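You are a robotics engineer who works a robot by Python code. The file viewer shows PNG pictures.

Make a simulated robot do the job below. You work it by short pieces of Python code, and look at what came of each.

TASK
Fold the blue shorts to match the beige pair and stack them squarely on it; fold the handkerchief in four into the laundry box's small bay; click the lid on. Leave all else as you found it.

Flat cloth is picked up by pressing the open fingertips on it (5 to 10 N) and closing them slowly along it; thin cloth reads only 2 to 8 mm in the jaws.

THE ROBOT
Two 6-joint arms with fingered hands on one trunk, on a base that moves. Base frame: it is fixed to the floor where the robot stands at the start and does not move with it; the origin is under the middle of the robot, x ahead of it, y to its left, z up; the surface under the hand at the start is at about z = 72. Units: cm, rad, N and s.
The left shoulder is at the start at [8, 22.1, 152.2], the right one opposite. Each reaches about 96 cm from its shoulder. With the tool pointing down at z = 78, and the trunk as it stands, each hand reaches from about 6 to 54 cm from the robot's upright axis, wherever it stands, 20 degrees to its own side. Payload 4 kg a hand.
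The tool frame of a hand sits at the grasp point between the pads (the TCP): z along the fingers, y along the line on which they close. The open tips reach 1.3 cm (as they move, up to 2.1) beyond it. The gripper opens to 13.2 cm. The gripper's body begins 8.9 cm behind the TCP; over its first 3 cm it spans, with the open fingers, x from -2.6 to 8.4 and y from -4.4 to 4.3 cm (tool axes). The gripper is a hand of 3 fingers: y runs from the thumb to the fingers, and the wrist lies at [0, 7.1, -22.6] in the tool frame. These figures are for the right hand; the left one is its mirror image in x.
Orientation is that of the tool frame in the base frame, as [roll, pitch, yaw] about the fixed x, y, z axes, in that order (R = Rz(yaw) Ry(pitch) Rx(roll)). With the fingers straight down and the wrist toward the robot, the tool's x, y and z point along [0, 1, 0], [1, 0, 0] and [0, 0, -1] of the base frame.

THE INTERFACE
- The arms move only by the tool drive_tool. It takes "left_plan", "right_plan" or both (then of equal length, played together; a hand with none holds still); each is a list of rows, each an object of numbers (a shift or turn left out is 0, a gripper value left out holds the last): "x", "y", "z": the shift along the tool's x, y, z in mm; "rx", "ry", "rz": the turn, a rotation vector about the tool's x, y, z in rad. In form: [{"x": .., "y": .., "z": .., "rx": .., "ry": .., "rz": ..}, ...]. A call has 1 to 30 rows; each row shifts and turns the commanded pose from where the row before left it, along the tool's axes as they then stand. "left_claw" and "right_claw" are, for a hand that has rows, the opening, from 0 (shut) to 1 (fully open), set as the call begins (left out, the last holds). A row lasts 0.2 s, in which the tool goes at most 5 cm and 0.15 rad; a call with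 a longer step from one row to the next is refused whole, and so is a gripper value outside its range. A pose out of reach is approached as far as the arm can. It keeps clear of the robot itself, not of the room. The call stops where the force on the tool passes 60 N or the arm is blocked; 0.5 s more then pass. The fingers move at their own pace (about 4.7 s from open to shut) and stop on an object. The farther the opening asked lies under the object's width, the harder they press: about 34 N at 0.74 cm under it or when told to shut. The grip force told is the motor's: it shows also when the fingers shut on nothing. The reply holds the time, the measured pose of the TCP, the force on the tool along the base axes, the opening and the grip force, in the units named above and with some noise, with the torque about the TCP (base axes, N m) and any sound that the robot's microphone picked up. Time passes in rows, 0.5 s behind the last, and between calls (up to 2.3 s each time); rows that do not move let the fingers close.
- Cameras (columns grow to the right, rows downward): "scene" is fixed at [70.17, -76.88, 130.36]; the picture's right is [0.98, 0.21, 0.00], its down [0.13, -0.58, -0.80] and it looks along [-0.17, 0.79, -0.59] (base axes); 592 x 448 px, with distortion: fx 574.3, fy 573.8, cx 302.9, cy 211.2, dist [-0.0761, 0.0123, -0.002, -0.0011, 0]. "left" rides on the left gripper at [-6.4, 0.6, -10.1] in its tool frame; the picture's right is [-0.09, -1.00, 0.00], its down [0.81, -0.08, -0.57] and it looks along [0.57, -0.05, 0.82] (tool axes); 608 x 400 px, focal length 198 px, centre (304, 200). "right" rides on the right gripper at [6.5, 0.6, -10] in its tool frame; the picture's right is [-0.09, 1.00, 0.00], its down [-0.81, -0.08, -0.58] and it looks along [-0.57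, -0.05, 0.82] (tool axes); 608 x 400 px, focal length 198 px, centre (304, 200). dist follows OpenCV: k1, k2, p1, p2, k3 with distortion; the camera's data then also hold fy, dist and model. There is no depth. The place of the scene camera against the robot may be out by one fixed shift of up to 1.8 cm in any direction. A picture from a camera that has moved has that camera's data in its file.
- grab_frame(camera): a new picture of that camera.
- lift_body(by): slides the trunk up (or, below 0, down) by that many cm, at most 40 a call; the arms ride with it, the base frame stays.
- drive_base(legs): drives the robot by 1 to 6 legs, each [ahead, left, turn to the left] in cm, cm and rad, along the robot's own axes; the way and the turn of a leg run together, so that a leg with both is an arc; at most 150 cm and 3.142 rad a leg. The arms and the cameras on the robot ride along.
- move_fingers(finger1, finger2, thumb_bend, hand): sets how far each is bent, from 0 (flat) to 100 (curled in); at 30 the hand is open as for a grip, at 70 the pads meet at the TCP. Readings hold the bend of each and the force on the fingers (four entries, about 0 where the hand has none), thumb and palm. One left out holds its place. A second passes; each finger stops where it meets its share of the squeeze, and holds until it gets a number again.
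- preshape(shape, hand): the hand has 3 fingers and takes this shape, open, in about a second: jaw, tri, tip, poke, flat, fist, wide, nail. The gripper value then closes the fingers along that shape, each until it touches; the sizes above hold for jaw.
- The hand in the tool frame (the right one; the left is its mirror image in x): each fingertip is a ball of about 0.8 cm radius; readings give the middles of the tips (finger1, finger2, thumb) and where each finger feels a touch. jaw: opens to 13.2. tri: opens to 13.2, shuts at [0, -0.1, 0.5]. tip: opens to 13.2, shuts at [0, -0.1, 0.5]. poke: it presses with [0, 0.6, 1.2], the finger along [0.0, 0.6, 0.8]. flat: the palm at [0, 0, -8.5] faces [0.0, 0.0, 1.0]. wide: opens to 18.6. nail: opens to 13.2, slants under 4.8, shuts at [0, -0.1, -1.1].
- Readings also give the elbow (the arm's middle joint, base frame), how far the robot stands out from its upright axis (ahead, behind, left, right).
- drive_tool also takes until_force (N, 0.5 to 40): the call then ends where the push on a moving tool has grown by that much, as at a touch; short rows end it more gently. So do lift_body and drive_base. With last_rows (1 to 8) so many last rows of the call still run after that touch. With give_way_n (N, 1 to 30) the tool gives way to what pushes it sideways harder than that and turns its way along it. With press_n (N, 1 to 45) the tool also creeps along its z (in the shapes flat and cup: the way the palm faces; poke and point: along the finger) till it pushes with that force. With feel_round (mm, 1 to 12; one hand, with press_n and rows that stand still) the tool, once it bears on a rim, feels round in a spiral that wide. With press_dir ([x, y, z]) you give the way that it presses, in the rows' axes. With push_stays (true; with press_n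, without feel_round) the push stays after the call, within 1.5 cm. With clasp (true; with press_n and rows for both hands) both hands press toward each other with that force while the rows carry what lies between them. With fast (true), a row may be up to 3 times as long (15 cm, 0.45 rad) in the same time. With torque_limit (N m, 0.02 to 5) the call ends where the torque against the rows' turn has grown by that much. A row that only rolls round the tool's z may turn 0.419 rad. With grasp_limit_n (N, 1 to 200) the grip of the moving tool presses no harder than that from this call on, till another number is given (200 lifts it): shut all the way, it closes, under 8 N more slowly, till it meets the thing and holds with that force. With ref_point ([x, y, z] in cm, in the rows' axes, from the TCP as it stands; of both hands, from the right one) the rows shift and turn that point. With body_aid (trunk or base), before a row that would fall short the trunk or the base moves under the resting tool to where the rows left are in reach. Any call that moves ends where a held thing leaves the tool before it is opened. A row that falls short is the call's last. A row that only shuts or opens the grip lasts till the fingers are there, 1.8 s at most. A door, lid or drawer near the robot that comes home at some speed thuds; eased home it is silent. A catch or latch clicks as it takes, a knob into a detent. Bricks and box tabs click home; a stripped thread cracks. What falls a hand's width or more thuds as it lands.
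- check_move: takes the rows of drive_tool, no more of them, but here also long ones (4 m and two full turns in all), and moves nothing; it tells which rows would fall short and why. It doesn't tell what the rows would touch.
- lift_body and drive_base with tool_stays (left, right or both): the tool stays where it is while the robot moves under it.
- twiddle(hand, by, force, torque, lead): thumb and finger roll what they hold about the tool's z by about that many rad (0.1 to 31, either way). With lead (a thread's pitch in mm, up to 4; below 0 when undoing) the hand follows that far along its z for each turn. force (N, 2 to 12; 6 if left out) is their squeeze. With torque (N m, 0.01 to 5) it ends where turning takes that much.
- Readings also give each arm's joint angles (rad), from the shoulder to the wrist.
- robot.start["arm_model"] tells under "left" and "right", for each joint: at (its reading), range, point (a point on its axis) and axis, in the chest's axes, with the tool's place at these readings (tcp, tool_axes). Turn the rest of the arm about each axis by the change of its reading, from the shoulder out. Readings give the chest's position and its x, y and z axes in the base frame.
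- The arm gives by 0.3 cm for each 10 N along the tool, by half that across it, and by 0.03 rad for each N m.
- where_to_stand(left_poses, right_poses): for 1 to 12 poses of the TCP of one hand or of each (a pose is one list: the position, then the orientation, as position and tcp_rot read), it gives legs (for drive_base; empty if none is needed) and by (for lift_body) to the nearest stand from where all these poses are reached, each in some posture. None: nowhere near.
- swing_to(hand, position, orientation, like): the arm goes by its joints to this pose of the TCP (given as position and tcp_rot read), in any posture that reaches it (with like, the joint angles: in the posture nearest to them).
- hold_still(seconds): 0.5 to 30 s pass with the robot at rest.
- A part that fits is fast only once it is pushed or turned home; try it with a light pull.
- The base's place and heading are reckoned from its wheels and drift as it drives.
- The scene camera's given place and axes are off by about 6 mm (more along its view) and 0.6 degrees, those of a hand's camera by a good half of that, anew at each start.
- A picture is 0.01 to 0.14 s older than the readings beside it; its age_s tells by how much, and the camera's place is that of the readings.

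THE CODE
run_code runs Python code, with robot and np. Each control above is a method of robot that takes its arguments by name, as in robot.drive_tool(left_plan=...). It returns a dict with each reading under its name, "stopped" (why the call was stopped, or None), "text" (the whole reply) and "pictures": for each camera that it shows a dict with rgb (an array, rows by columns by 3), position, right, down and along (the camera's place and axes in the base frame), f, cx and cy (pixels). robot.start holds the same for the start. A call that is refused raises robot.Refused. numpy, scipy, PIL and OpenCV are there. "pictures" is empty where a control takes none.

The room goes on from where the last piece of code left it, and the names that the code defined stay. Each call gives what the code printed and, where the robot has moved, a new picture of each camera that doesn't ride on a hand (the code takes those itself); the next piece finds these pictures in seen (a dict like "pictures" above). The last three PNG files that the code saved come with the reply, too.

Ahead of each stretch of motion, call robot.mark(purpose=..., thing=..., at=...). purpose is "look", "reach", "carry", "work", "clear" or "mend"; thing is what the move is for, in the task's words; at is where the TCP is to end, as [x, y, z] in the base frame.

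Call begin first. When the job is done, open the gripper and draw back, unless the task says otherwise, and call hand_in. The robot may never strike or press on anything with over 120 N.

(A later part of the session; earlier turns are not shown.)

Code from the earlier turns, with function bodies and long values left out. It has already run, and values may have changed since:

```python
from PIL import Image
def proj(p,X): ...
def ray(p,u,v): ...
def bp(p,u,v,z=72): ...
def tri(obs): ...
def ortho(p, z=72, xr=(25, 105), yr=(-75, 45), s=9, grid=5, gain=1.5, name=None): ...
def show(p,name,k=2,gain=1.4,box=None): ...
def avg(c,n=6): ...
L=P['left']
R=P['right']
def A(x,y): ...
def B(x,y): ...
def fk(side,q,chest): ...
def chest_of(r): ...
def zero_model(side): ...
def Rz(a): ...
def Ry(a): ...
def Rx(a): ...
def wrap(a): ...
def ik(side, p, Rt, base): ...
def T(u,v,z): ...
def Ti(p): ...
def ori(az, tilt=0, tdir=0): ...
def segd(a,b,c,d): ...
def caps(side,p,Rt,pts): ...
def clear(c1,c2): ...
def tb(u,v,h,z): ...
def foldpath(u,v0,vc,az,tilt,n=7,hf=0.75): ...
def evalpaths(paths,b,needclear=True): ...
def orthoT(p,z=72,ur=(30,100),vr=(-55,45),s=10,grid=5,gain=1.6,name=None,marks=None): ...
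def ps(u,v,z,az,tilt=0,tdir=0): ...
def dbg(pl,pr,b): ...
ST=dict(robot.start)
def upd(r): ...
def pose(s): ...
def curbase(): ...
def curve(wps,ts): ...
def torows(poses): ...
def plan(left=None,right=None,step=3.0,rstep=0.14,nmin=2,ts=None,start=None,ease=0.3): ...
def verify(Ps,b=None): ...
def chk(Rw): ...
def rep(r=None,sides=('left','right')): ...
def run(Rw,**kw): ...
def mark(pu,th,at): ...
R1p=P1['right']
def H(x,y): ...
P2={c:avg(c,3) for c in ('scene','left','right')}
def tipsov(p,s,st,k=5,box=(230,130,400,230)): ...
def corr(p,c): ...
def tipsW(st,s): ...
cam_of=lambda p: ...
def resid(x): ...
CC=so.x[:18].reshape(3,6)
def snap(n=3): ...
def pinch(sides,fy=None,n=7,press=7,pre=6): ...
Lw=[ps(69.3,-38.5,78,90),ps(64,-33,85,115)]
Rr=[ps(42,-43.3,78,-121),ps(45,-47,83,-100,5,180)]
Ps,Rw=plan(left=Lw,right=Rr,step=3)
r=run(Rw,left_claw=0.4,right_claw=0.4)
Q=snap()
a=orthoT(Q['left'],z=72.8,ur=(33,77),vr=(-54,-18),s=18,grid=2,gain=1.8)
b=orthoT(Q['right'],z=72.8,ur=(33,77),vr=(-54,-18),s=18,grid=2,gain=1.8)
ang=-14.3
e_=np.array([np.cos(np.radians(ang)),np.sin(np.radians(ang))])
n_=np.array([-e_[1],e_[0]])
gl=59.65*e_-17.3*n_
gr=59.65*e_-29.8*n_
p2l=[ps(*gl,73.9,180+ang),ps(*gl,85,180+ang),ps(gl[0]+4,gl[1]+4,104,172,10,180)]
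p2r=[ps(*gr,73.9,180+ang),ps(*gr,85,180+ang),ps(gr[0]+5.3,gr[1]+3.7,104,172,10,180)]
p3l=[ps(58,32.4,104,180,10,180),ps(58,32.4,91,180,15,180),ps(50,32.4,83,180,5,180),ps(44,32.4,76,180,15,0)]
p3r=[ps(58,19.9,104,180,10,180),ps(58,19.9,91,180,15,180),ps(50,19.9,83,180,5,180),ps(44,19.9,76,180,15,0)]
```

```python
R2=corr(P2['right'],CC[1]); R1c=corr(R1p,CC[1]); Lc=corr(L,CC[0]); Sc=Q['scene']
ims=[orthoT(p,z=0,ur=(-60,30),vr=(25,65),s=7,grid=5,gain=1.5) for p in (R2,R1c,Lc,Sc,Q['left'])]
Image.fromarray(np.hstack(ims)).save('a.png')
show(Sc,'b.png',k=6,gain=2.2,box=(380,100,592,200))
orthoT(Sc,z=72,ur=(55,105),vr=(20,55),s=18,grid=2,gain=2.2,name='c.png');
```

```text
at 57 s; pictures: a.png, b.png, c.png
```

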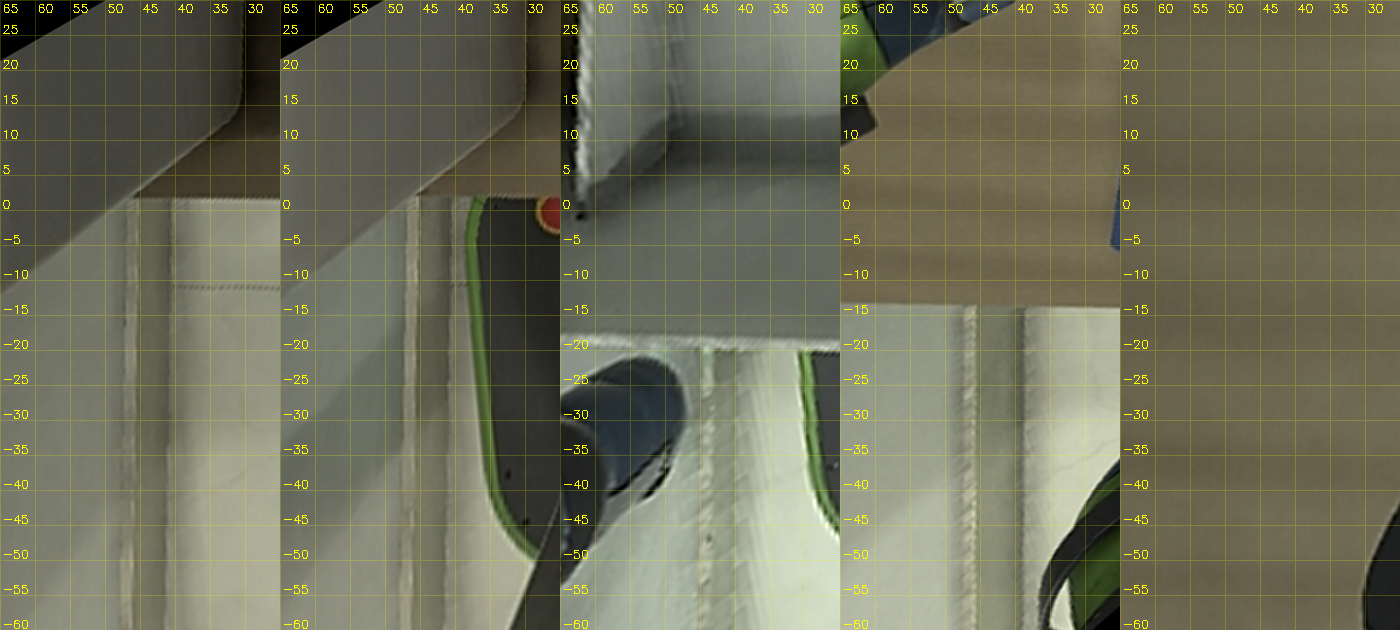

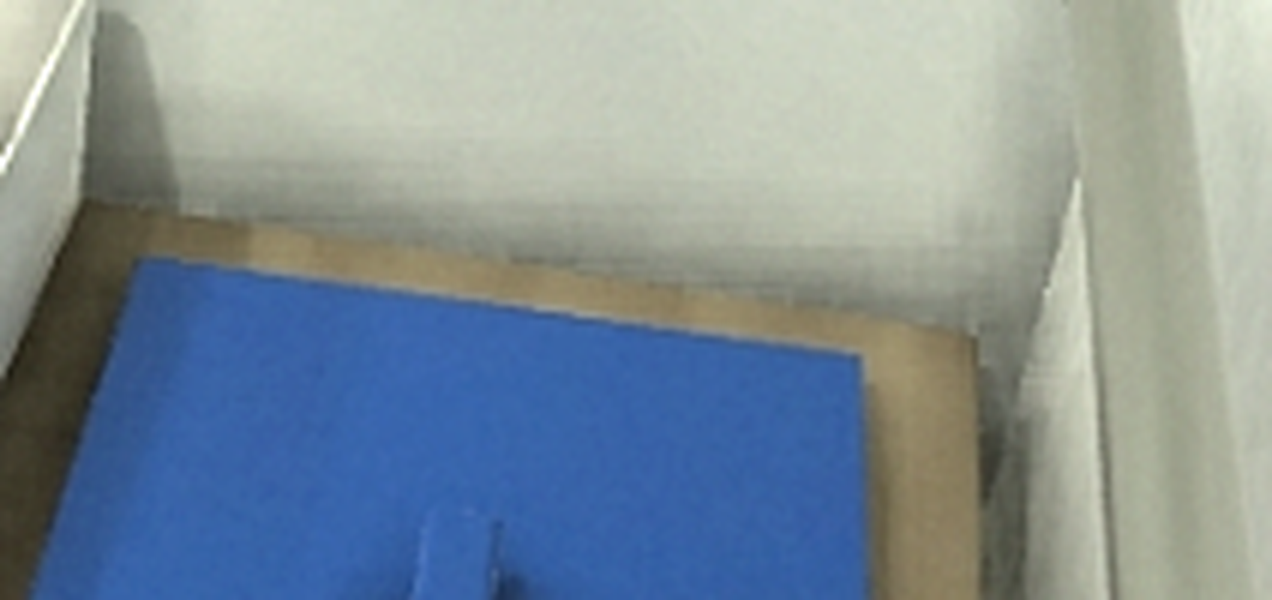

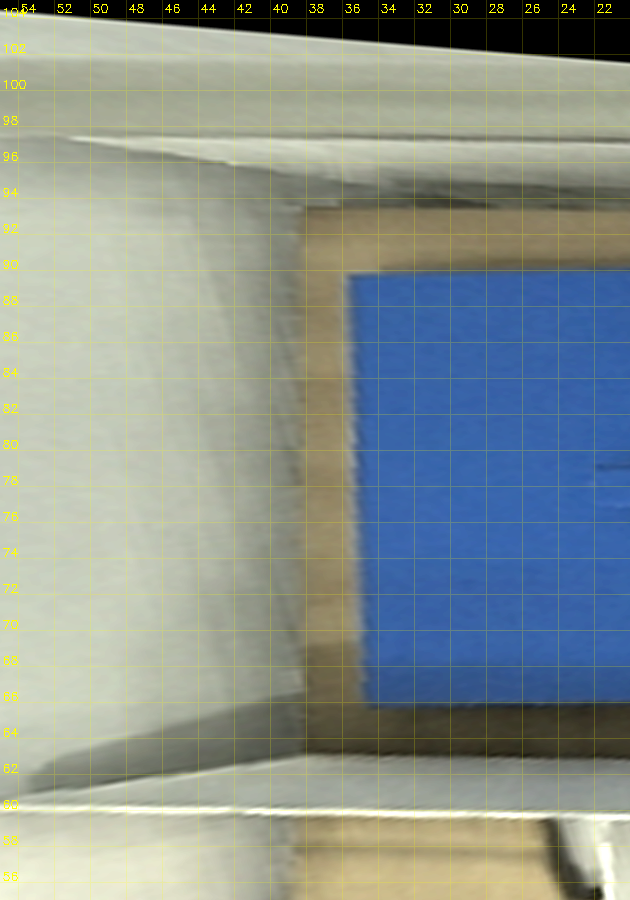

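```python
mark('reach','blue shorts',pose('left')[0])
r=upd(robot.lift_body(by=13.6,tool_stays='both')); rep(r)
if not r['stopped']:
    r=upd(robot.drive_base(legs=[[3.4,-24.5,0]],tool_stays='both')); rep(r)
gl=59.65*e_-18.2*n_; gr=59.65*e_-30.1*n_; print(gl,gr)
Lw=[ps(62,-30,85,125),ps(59,-27,84,138),ps(57,-26,83,148),ps(55.5,-27,82,156),ps(54,-30,80.5,162),ps(*gl,78,180+ang)]
Rr=[ps(46,-47.5,81.5,-55,8,180),ps(47,-48,80.5,-10,10,180),ps(48,-48,80,35,10,180),ps(49,-48,79.5,80,7,180),ps(50,-46.5,79,125,3,180),ps(*gr,78,180+ang)]
Ps,Rw=plan(left=Lw,right=Rr,step=3,ease=0.05); verify(Ps)
print(robot.check_move(**{s+'_plan':torows(Ps[s][::2]+([Ps[s][-1]] if len(Ps[s])%2==0 else [])) for s in Ps})['text'])
```

```text
t 59.4 stopped: None []
left [ 63.94 -33.04  84.73] w 5.25 g 0.0 F [0.5, -0.3, -0.4] tips [[63.6, -29.5, 84.2], [61.4, -30.5, 84.2], [65.5, -36.3, 84.4]] q [-0.201, 0.344, 0.0, 1.326, 0.522, -1.185, 2.269]
right [ 45.04 -47.02  82.78] w 5.25 g 0.0 F [0.8, 0.3, 0.0] tips [[45.7, -50.5, 82.3], [43.3, -50.2, 82.1], [45.8, -43.6, 82.4]] q [-0.122, -0.086, 0.0, 1.801, 0.689, -1.52, 1.728]
base [  2.3 -30.3 141.8] -8.0
t 65.0 stopped: None []
left [ 63.74 -32.99  84.81] w 5.25 g 0.2 F [0.2, -0.3, -0.5] tips [[63.4, -29.5, 84.3], [61.2, -30.4, 84.3], [65.3, -36.2, 84.4]] q [0.304, 0.279, 0.0, 1.422, 0.675, -1.496, 1.864]
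right [ 44.97 -47.13  82.87] w 5.25 g 0.1 F [0.9, 0.0, -0.3] tips [[45.7, -50.6, 82.3], [43.3, -50.3, 82.2], [45.7, -43.7, 82.5]] q [-0.742, 0.117, 0.0, 1.578, 0.482, -1.154, 2.238]
base [  2.2 -55.4 141.8] -7.7
[ 53.306 -32.37 ] [ 50.367 -43.901]
rows 33 margin {'left': (0.32, 33, [0.25, -0.11, 0.0, 1.69, 0.29, -0.93, 2.68]), 'right': (-0.01, 17, [-0.81, 0.51, 0.0, 0.95, -0.08, -2.02, 0.05])} clear -1.1
right hand would fall short: row 9 (row 9: joint 5 at its end (1 is at the shoulder); short by 0.2 cm and 0.209 rad; another posture of the arm reaches the last pose; with body_aid the robot looks for a place from which the rows are in reach)
left fingertips at the last pose, as now bent (base frame): [[47.1, -35.3, 77.5], [46.2, -37.5, 77.5], [53.2, -38.8, 77.6]]
right fingertips at the last pose, as now bent (base frame): [[42.2, -48.7, 77.5], [43.0, -46.5, 77.5], [49.1, -49.9, 77.6]]
at 65 s; pictures: scene
```

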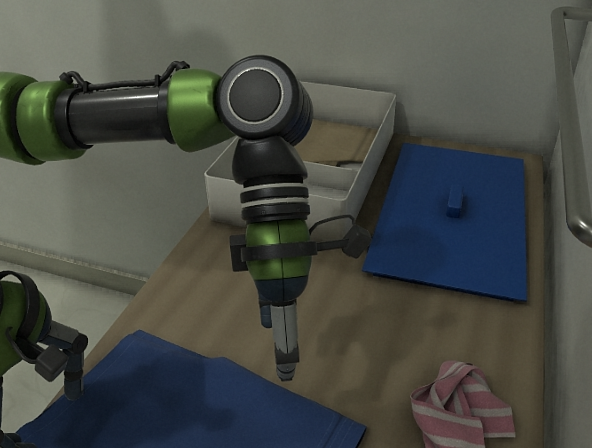

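```python
def resample(wps,n,ease=0.3,ts=None):
    f=curve(wps,np.array(ts if ts is not None else np.linspace(0,1,len(wps)),float)); t=np.linspace(0,1,n+1); t=(1-ease)*t+ease*(1-np.cos(np.pi*t))/2
    return [f(x) for x in t]
a=ps(47.5,-48,80.5,-75,17,215); b=ps(47.5,-48,80.5,115,17,215)
PR=resample([pose('right'),a],4,0)+[ps(47.5,-48,80.5,-75+19*i,17,215) for i in range(1,11)]+resample([b,ps(*gr,78,180+ang)],8,0.1)[1:]
PL=resample([pose('left'),ps(59,-27.5,83.5,135),ps(55.5,-28,81.5,153),ps(*gl,78,180+ang)],22)
Ps={'left':PL,'right':PR}; Rw={s:torows(Ps[s]) for s in Ps}
for r_ in Rw['right'][4:14]:
    for k in ('x','y','z','rx','ry'): r_[k]=0.0
verify(Ps); c=robot.check_move(left_plan=Rw['left'],right_plan=Rw['right']); print(c['text'])
if 'every row' in c['text']:
    mark('reach','blue shorts',PR[-1][0])
    r=run(Rw,left_claw=4.5/13.2,right_claw=4.5/13.2); rep(r)
    Q=snap(); show(Q['left'],'a.png',gain=2); show(Q['right'],'b.png',gain=2)
    mk=[Ti(pose(s)[0]+pose(s)[1]@np.array(t)) for s in ('left','right') for t in ST[s+'_fingertips']]
    Image.fromarray(np.hstack([orthoT(Q[s],z=72.8,ur=(33,77),vr=(-54,-22),s=14,grid=2,gain=1.8,marks=mk) for s in ('left','right','scene')])).save('c.png')
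```

```text
rows 22 margin {'left': (0.32, 22, [0.25, -0.11, 0.0, 1.69, 0.29, -0.93, 2.68]), 'right': (0.04, 10, [-0.78, 0.36, 0.0, 1.21, -0.03, -1.97, -0.03])} clear -1.1
every row is in reach
left fingertips at the last pose, as now bent (base frame): [[47.0, -35.3, 77.5], [46.2, -37.5, 77.5], [53.2, -38.8, 77.6]]
right fingertips at the last pose, as now bent (base frame): [[42.2, -48.7, 77.5], [43.0, -46.5, 77.5], [49.1, -50.0, 77.7]]
t 70.7 stopped: None []
left [ 53.28 -32.46  78.03] w 4.53 g 0.1 F [-0.3, 0.0, -0.2] tips [[50.7, -30.5, 77.5], [50.0, -32.9, 77.5], [56.3, -33.3, 77.6]] q [0.251, -0.113, 0.0, 1.696, 0.291, -0.939, 2.683]
right [ 50.34 -44.02  78.02] w 4.4 g 0.0 F [1.3, -0.9, -0.5] tips [[47.1, -44.4, 77.4], [47.8, -42.1, 77.4], [53.3, -44.8, 77.6]] q [-0.916, 0.393, 0.0, 1.058, -0.658, -1.138, -1.92]
base [  2.1 -55.4 141.8] -7.7
at 71 s; pictures: scene, a.png, b.png, c.png
```

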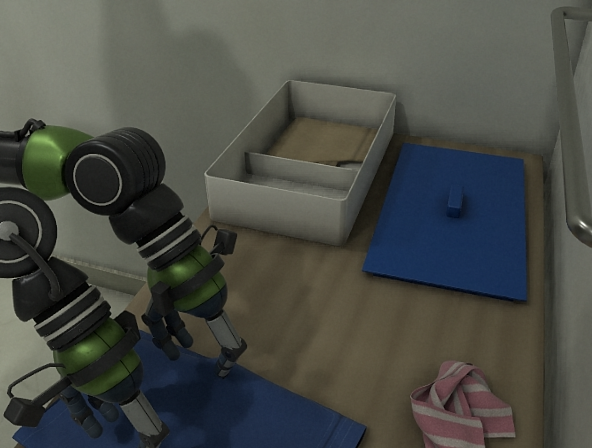

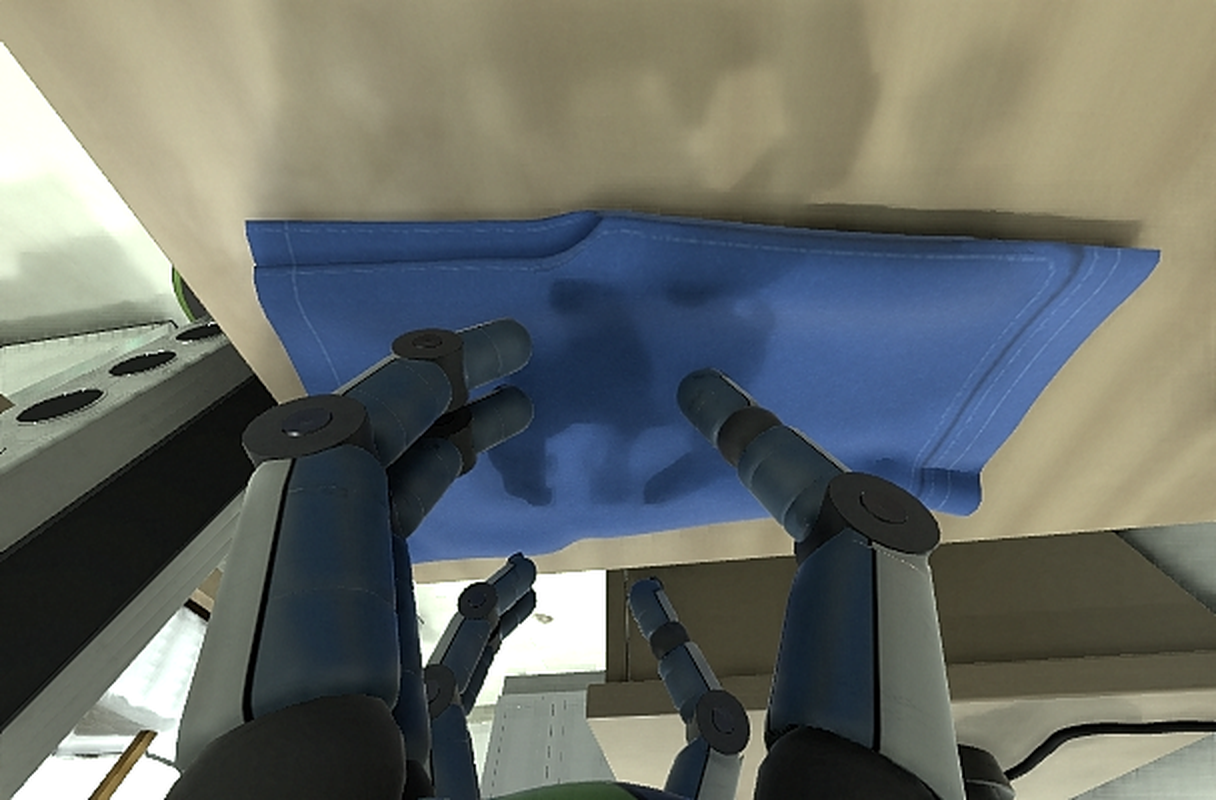

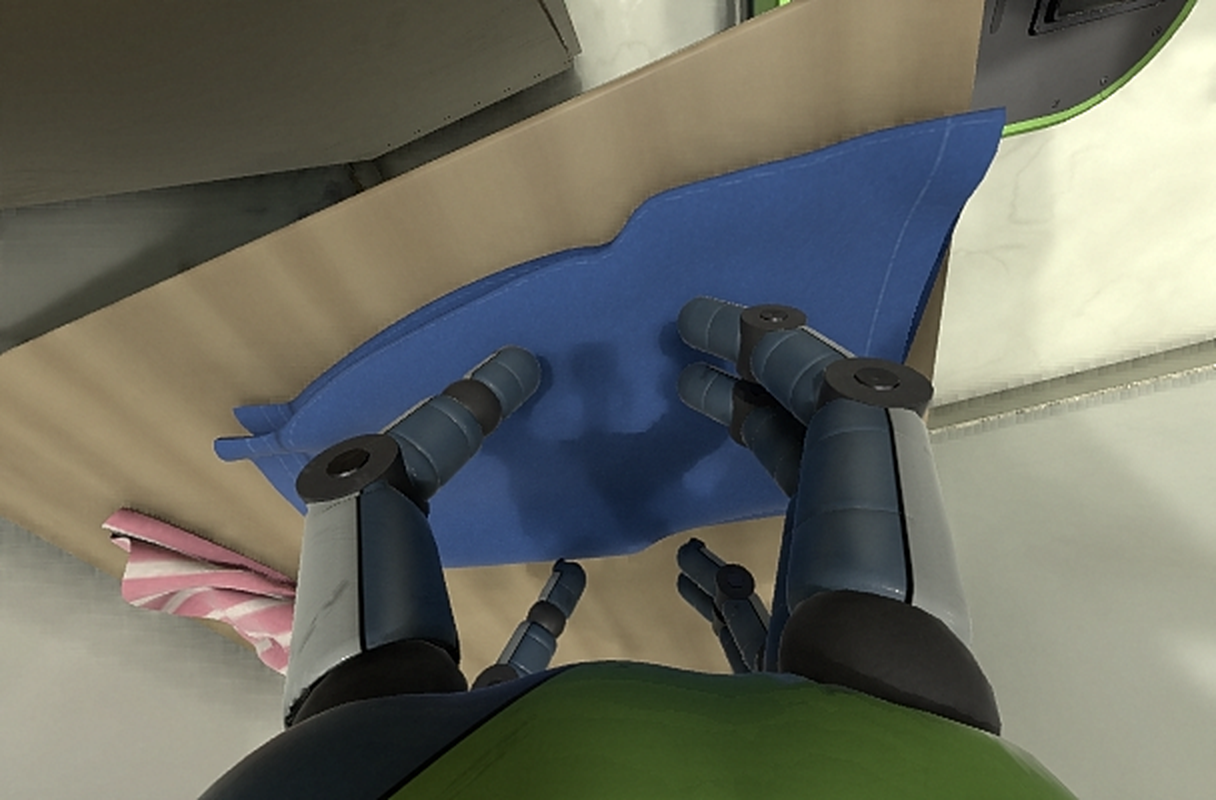

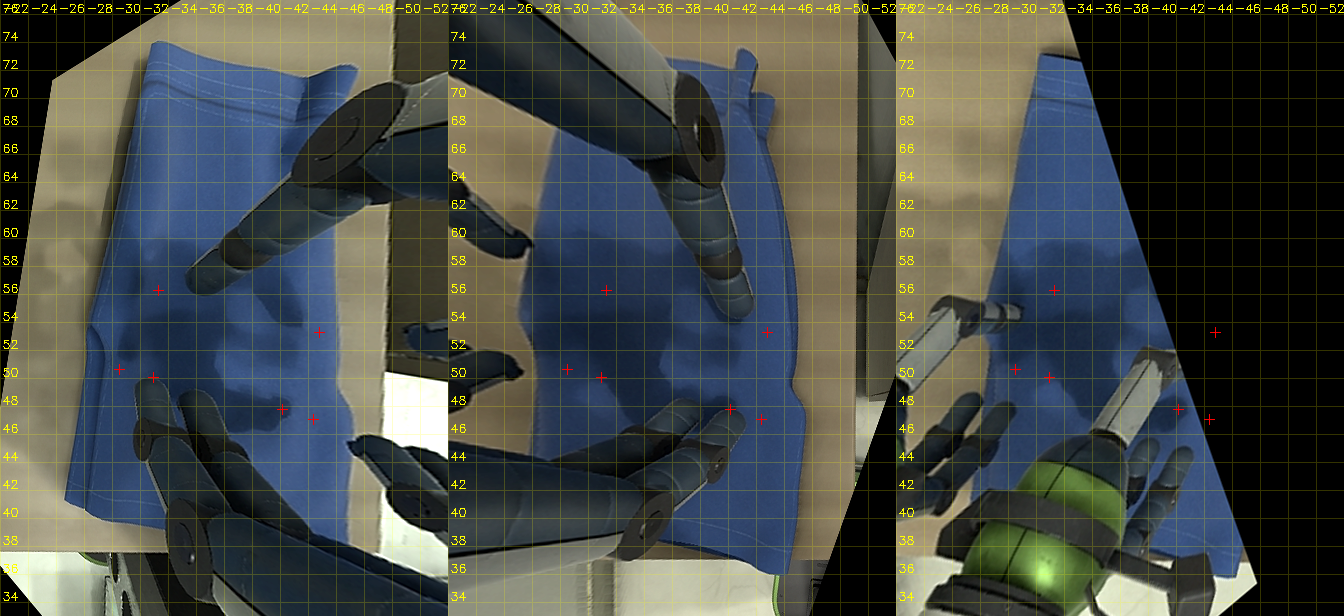

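```python
def en(X): X=Ti(X); return np.round([X[:2]@e_,X[:2]@n_,X[2]],2)
for nm,c,uv,z in [('hem in bottom','left',(247,221),72.3),('hem in top','left',(256,267),72.8),('crotch','left',(598,213),72.9),('waist c','left',(1160,251),73),('hem out','right',(1004,108),72.8),('waist side','right',(233,408),72.5),('notch','right',(610,245),72.5)]:
    print(nm,en(bp(Q[c],*H(*uv),z)))
print(en(pose('left')[0]),en(pose('right')[0]))
```

```text
hem in bottom [ 46.25 -15.66  72.3 ]
hem in top [ 46.32 -17.18  72.8 ]
crotch [ 58.99 -14.14  72.9 ]
waist c [ 79.45 -13.53  73.  ]
hem out [ 46.31 -35.87  72.8 ]
waist side [ 79.35 -26.5   72.5 ]
notch [ 59.37 -32.73  72.5 ]
[ 59.65 -18.29  78.03] [ 59.65 -30.22  78.02]
at 71 s; pictures: none, as the robot has not moved
```

```python
gl=59.9*e_-18.2*n_; gr=59.9*e_-30.1*n_
Ps,Rw=plan(left=[ps(*gl,74.4,180+ang)],right=[ps(*gr,74.4,180+ang)],step=1.6)
mark('reach','blue shorts',T(*gr,73.9))
r=run(Rw)
r=pinch(['left','right'],n=9,press=8,pre=6)
print(r['left_fingertips'],r['right_fingertips'])
Q=snap(); show(Q['left'],'a.png',gain=2); show(Q['right'],'b.png',gain=2)
```

```text
t 73.4 stopped: None []
left [ 53.58 -32.44  73.76] w 4.47 g 0.1 F [0.0, -0.4, 8.0] tips [[51.0, -30.5, 73.3], [50.3, -32.9, 73.3], [56.6, -33.3, 73.3]] q [0.244, -0.086, 0.0, 1.541, 0.307, -0.81, 2.642]
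right [ 50.61 -43.96  73.81] w 4.45 g 0.1 F [-0.3, -1.7, 8.0] tips [[47.4, -44.3, 73.4], [47.8, -42.0, 73.3], [53.6, -44.7, 73.3]] q [-0.908, 0.456, 0.0, 0.827, -0.703, -1.002, -1.81]
base [  1.9 -55.4 141.8] -7.7
t 77.8 stopped: None []
left [ 53.61 -32.49  73.73] w 0.78 g 33.9 F [0.4, -1.7, 7.3] tips [[52.9, -31.0, 73.3], [52.2, -33.4, 73.2], [54.2, -32.7, 73.6]] q [0.243, -0.087, 0.0, 1.541, 0.307, -0.806, 2.644]
right [ 50.62 -43.81  73.8 ] w 0.55 g 33.4 F [0.2, 2.7, 7.8] tips [[49.6, -44.9, 73.3], [50.2, -42.5, 73.3], [51.7, -44.1, 73.6]] q [-0.909, 0.457, 0.0, 0.826, -0.703, -0.998, -1.808]
base [  2.  -55.4 141.8] -7.7
[[-1.25, 1.04, 0.41], [1.26, 1.15, 0.51], [0.03, -0.64, 0.12]] [[1.27, 0.74, 0.53], [-1.17, 0.7, 0.52], [0.01, -1.17, 0.22]]
at 78 s; pictures: scene, a.png, b.png
```

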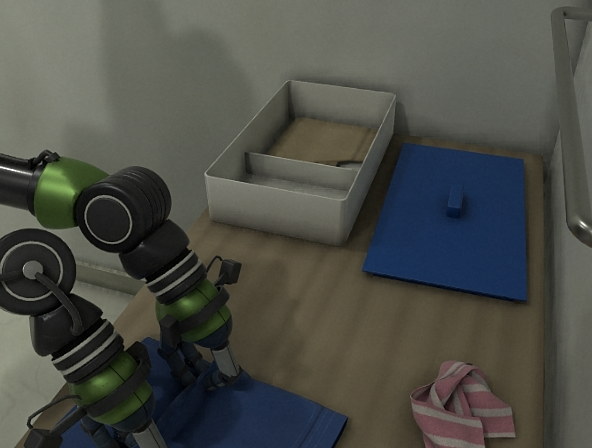

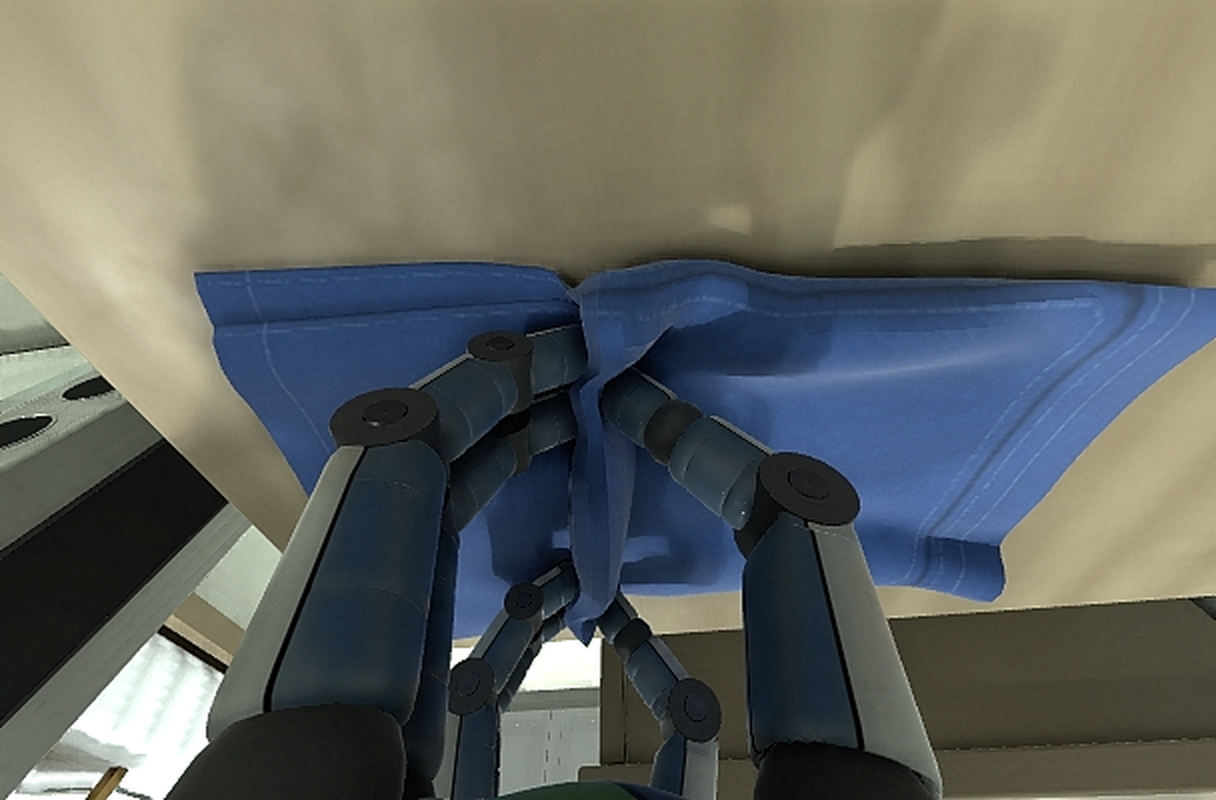

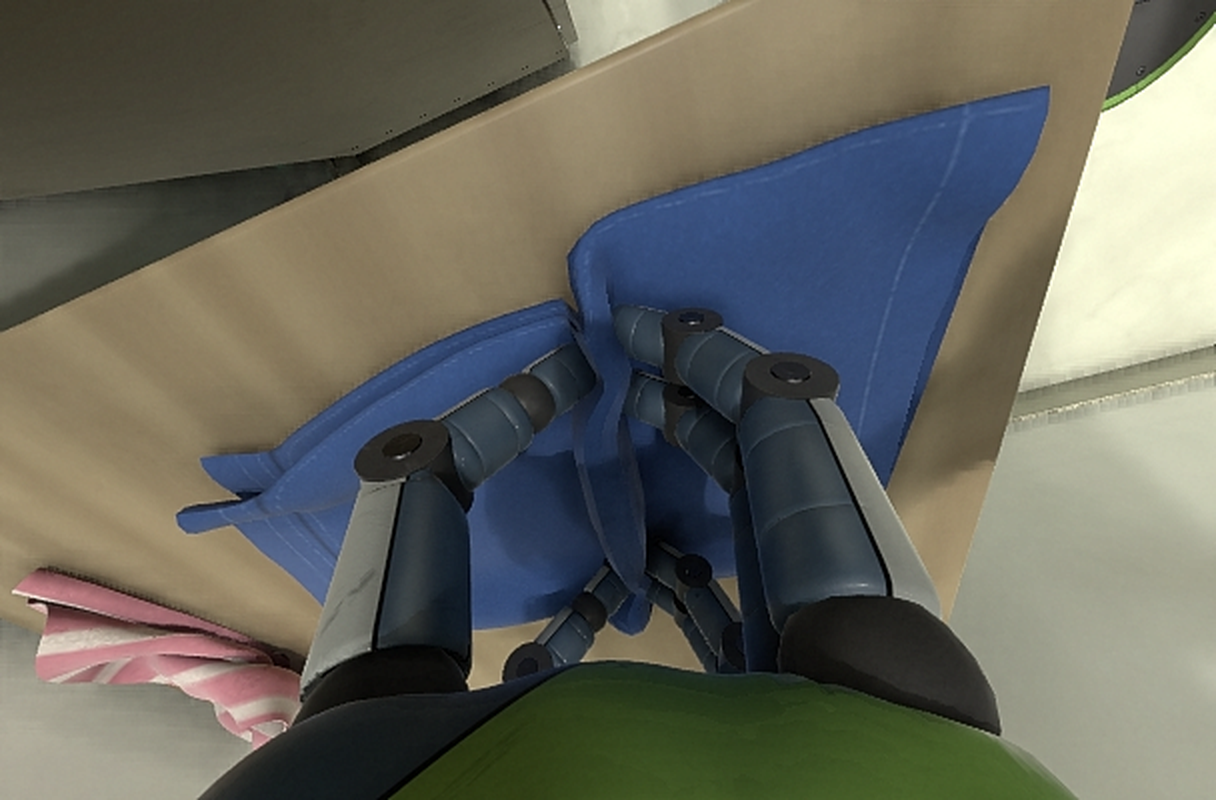

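```python
HS=5.9
def pair(u,v,z,az,tilt=0):
    # both hands on one ridge; tilt>0 leans the hands toward the robot
    a=np.radians(az-180); n=np.array([-np.sin(a),np.cos(a)])
    return ps(u+HS*n[0],v+HS*n[1],z,az,tilt,az),ps(u-HS*n[0],v-HS*n[1],z,az,tilt,az)
M=Ti((pose('left')[0]+pose('right')[0])/2); print(M,np.linalg.norm(pose('left')[0]-pose('right')[0]))
W=[pair(M[0],M[1],78,180+ang),pair(M[0]+1.5,M[1]+.3,88,167,2),pair(56,-36.2,97,170,5),pair(58.5,-34.6,102.5,172.8,7)]
Ps,Rw=plan(left=[w[0] for w in W],right=[w[1] for w in W],step=2.2,ease=0.7); verify(Ps); chk(Rw)
mark('work','blue shorts',W[-1][1][0])
r=run(Rw); rep(r)
Q=snap(); show(Q['left'],'a.png',gain=2); show(Q['right'],'b.png',gain=2); show(Q['scene'],'c.png',k=3,gain=2,box=(40,60,400,400))
```

```text
[ 52.112 -38.152  73.765] 11.704366706490358
rows 20 margin {'left': (0.1, 20, [0.32, 0.14, 0.0, 2.12, 0.23, -1.47, 2.9]), 'right': (0.44, 0, [-0.9, 0.47, 0.0, 0.81, -0.71, -0.99, -1.81])} clear -1.4
every row is in reach
left fingertips at the last pose, as now bent (base frame): [[55.4, -32.9, 101.5], [54.7, -35.2, 101.4], [56.7, -34.5, 102.0]]
right fingertips at the last pose, as now bent (base frame): [[52.5, -47.0, 101.6], [53.0, -44.6, 101.6], [54.5, -46.2, 102.1]]
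t 82.6 stopped: None []
left [ 59.23 -28.72 102.  ] w 0.68 g 34.4 F [-0.4, -3.2, -1.6] tips [[58.4, -27.3, 101.4], [58.0, -29.8, 101.4], [59.6, -28.8, 101.9]] q [0.328, 0.122, 0.0, 2.133, 0.239, -1.466, 2.889]
right [ 57.55 -40.4  102.11] w 0.55 g 34.0 F [1.5, 4.0, -0.7] tips [[56.7, -41.6, 101.5], [57.1, -39.2, 101.5], [58.7, -40.6, 102.0]] q [-0.901, 0.586, 0.0, 1.424, -0.616, -1.443, -2.353]
base [  2.2 -55.3 141.8] -7.7
at 83 s; pictures: scene, a.png, b.png, c.png
```

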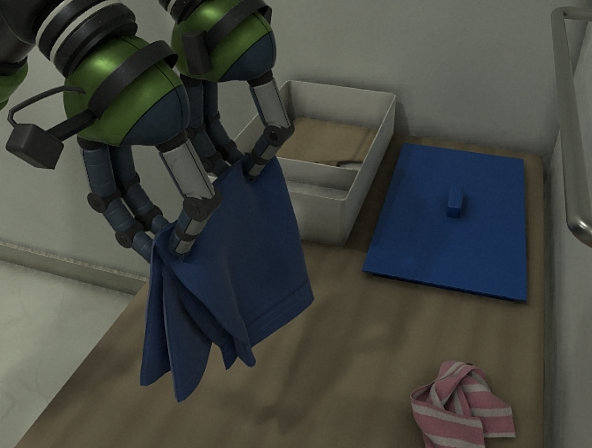

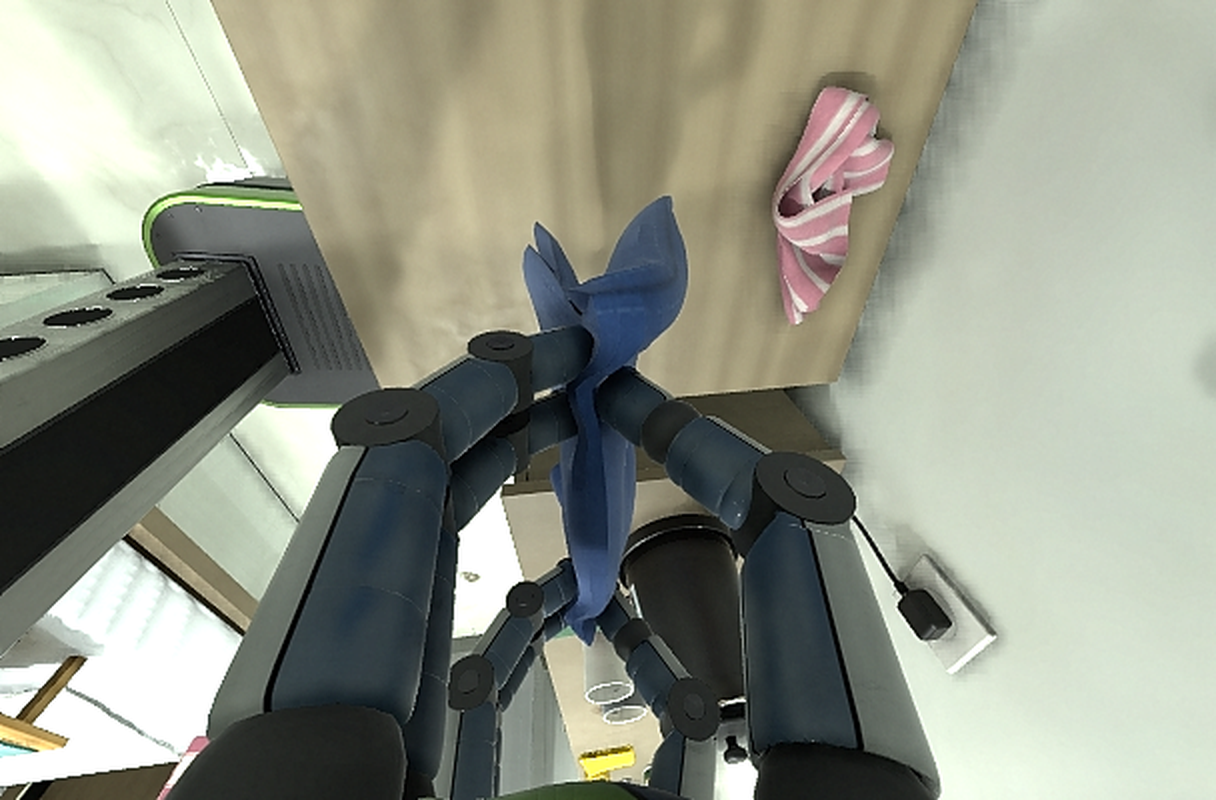

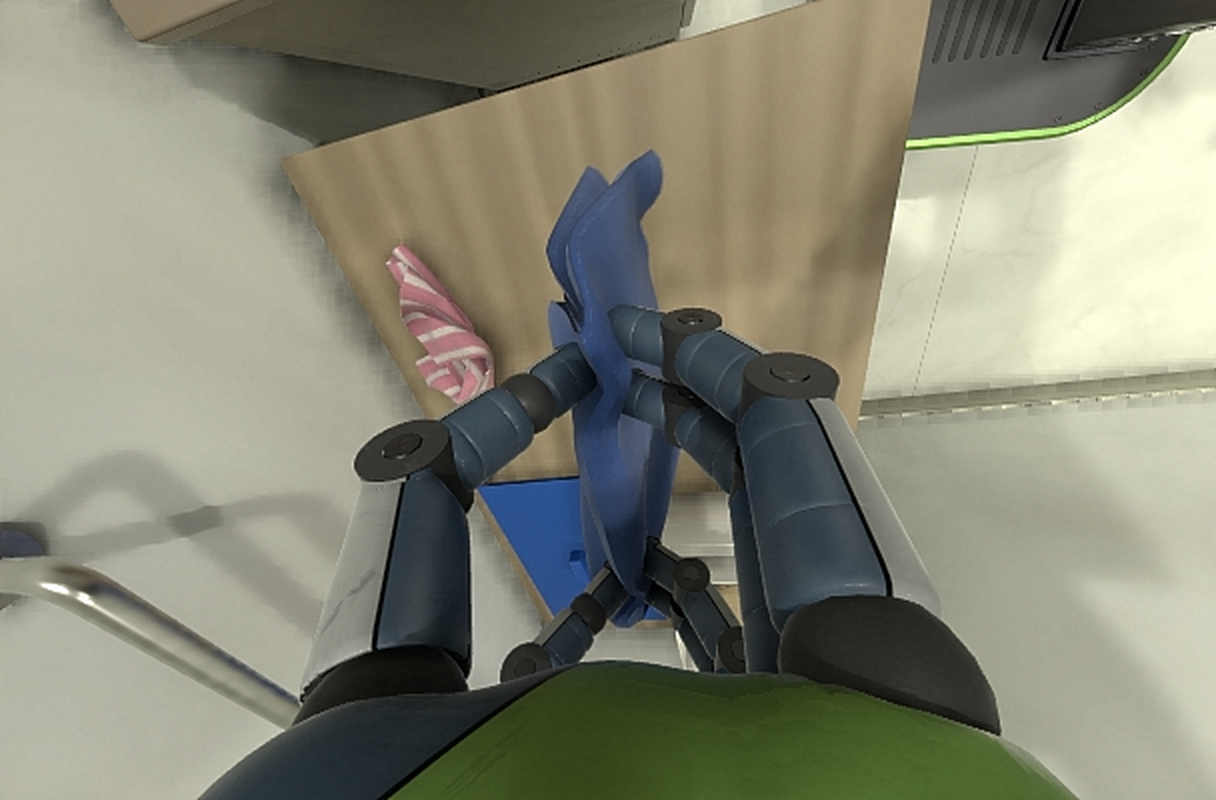

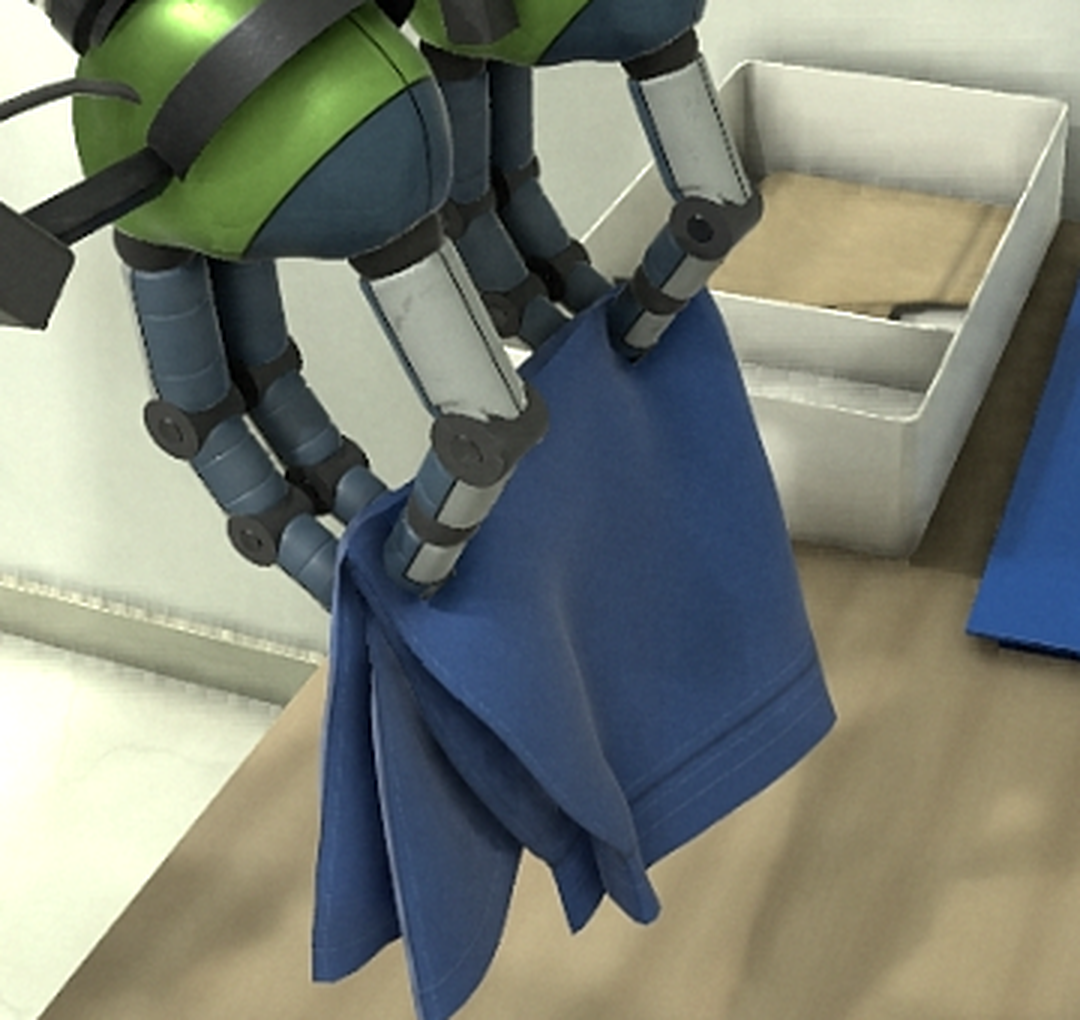

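```python
def C3(x,y): return (40+x/3-.5,60+y/3-.5)
M=Ti((pose('left')[0]+pose('right')[0])/2); a=np.radians(172.8-180); ee=np.array([np.cos(a),np.sin(a),0]); nn=np.array([-np.sin(a),np.cos(a),0])
for nm,o in [('waist centre',[(Q['scene'],*C3(836,715)),(Q['left'],*H(668,197))]),('hem outer leg',[(Q['scene'],*C3(314,979)),(Q['right'],*H(655,150))]),('hem inner leg',[(Q['scene'],*C3(421,1024)),(Q['right'],*H(590,167))]),('waist side low',[(Q['scene'],*C3(575,932)),(Q['right'],*H(552,302))])]:
    X,e=tri(o); d=Ti(X)-M; print(nm,np.round([d@ee,d@nn,d[2]],1),e)
Qh=Q; Mh=M
```

```text
waist centre [  5.8   9.4 -17.1] [array([-1. ,  0.2]), array([ 0.9, -0.5])]
hem outer leg [ -1.3 -11.  -12.2] [array([ 0.4, -0.1]), array([ 0.2, -0.3])]
hem inner leg [  2.  -10.6 -12.8] [array([ 1.2, -0.6]), array([ 0.5, -1. ])]
waist side low [  4.7  -4.9 -12.2] [array([  9.9, -12.1]), array([  2.5, -11.2])]
at 83 s; pictures: none, as the robot has not moved
```

```python
mark('carry','blue shorts',T(55.3,17,102))
r=upd(robot.drive_base(legs=[[-1.2,15,0.113],[-1.0,35.5,0]])); rep(r)
Q=snap(); show(Q['left'],'a.png',gain=2); show(Q['right'],'b.png',gain=2); show(Q['scene'],'c.png',k=4,gain=2,box=(170,0,440,260))
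```

```text
t 86.2 stopped: None []
left [ 55.8   28.7  101.94] w 0.68 g 34.2 F [0.0, -4.2, -1.6] tips [[54.8, 30.0, 101.3], [54.7, 27.5, 101.3], [56.2, 28.7, 101.9]] q [0.323, 0.122, 0.0, 2.136, 0.236, -1.468, 2.892]
right [ 55.42  16.91 102.07] w 0.55 g 34.2 F [1.1, 4.0, -0.8] tips [[54.7, 15.6, 101.5], [54.8, 18.1, 101.5], [56.6, 16.9, 102.0]] q [-0.899, 0.581, 0.0, 1.435, -0.614, -1.442, -2.356]
base [  2.1  -3.7 141.8] -1.4
at 86 s; pictures: scene, a.png, b.png, c.png
```

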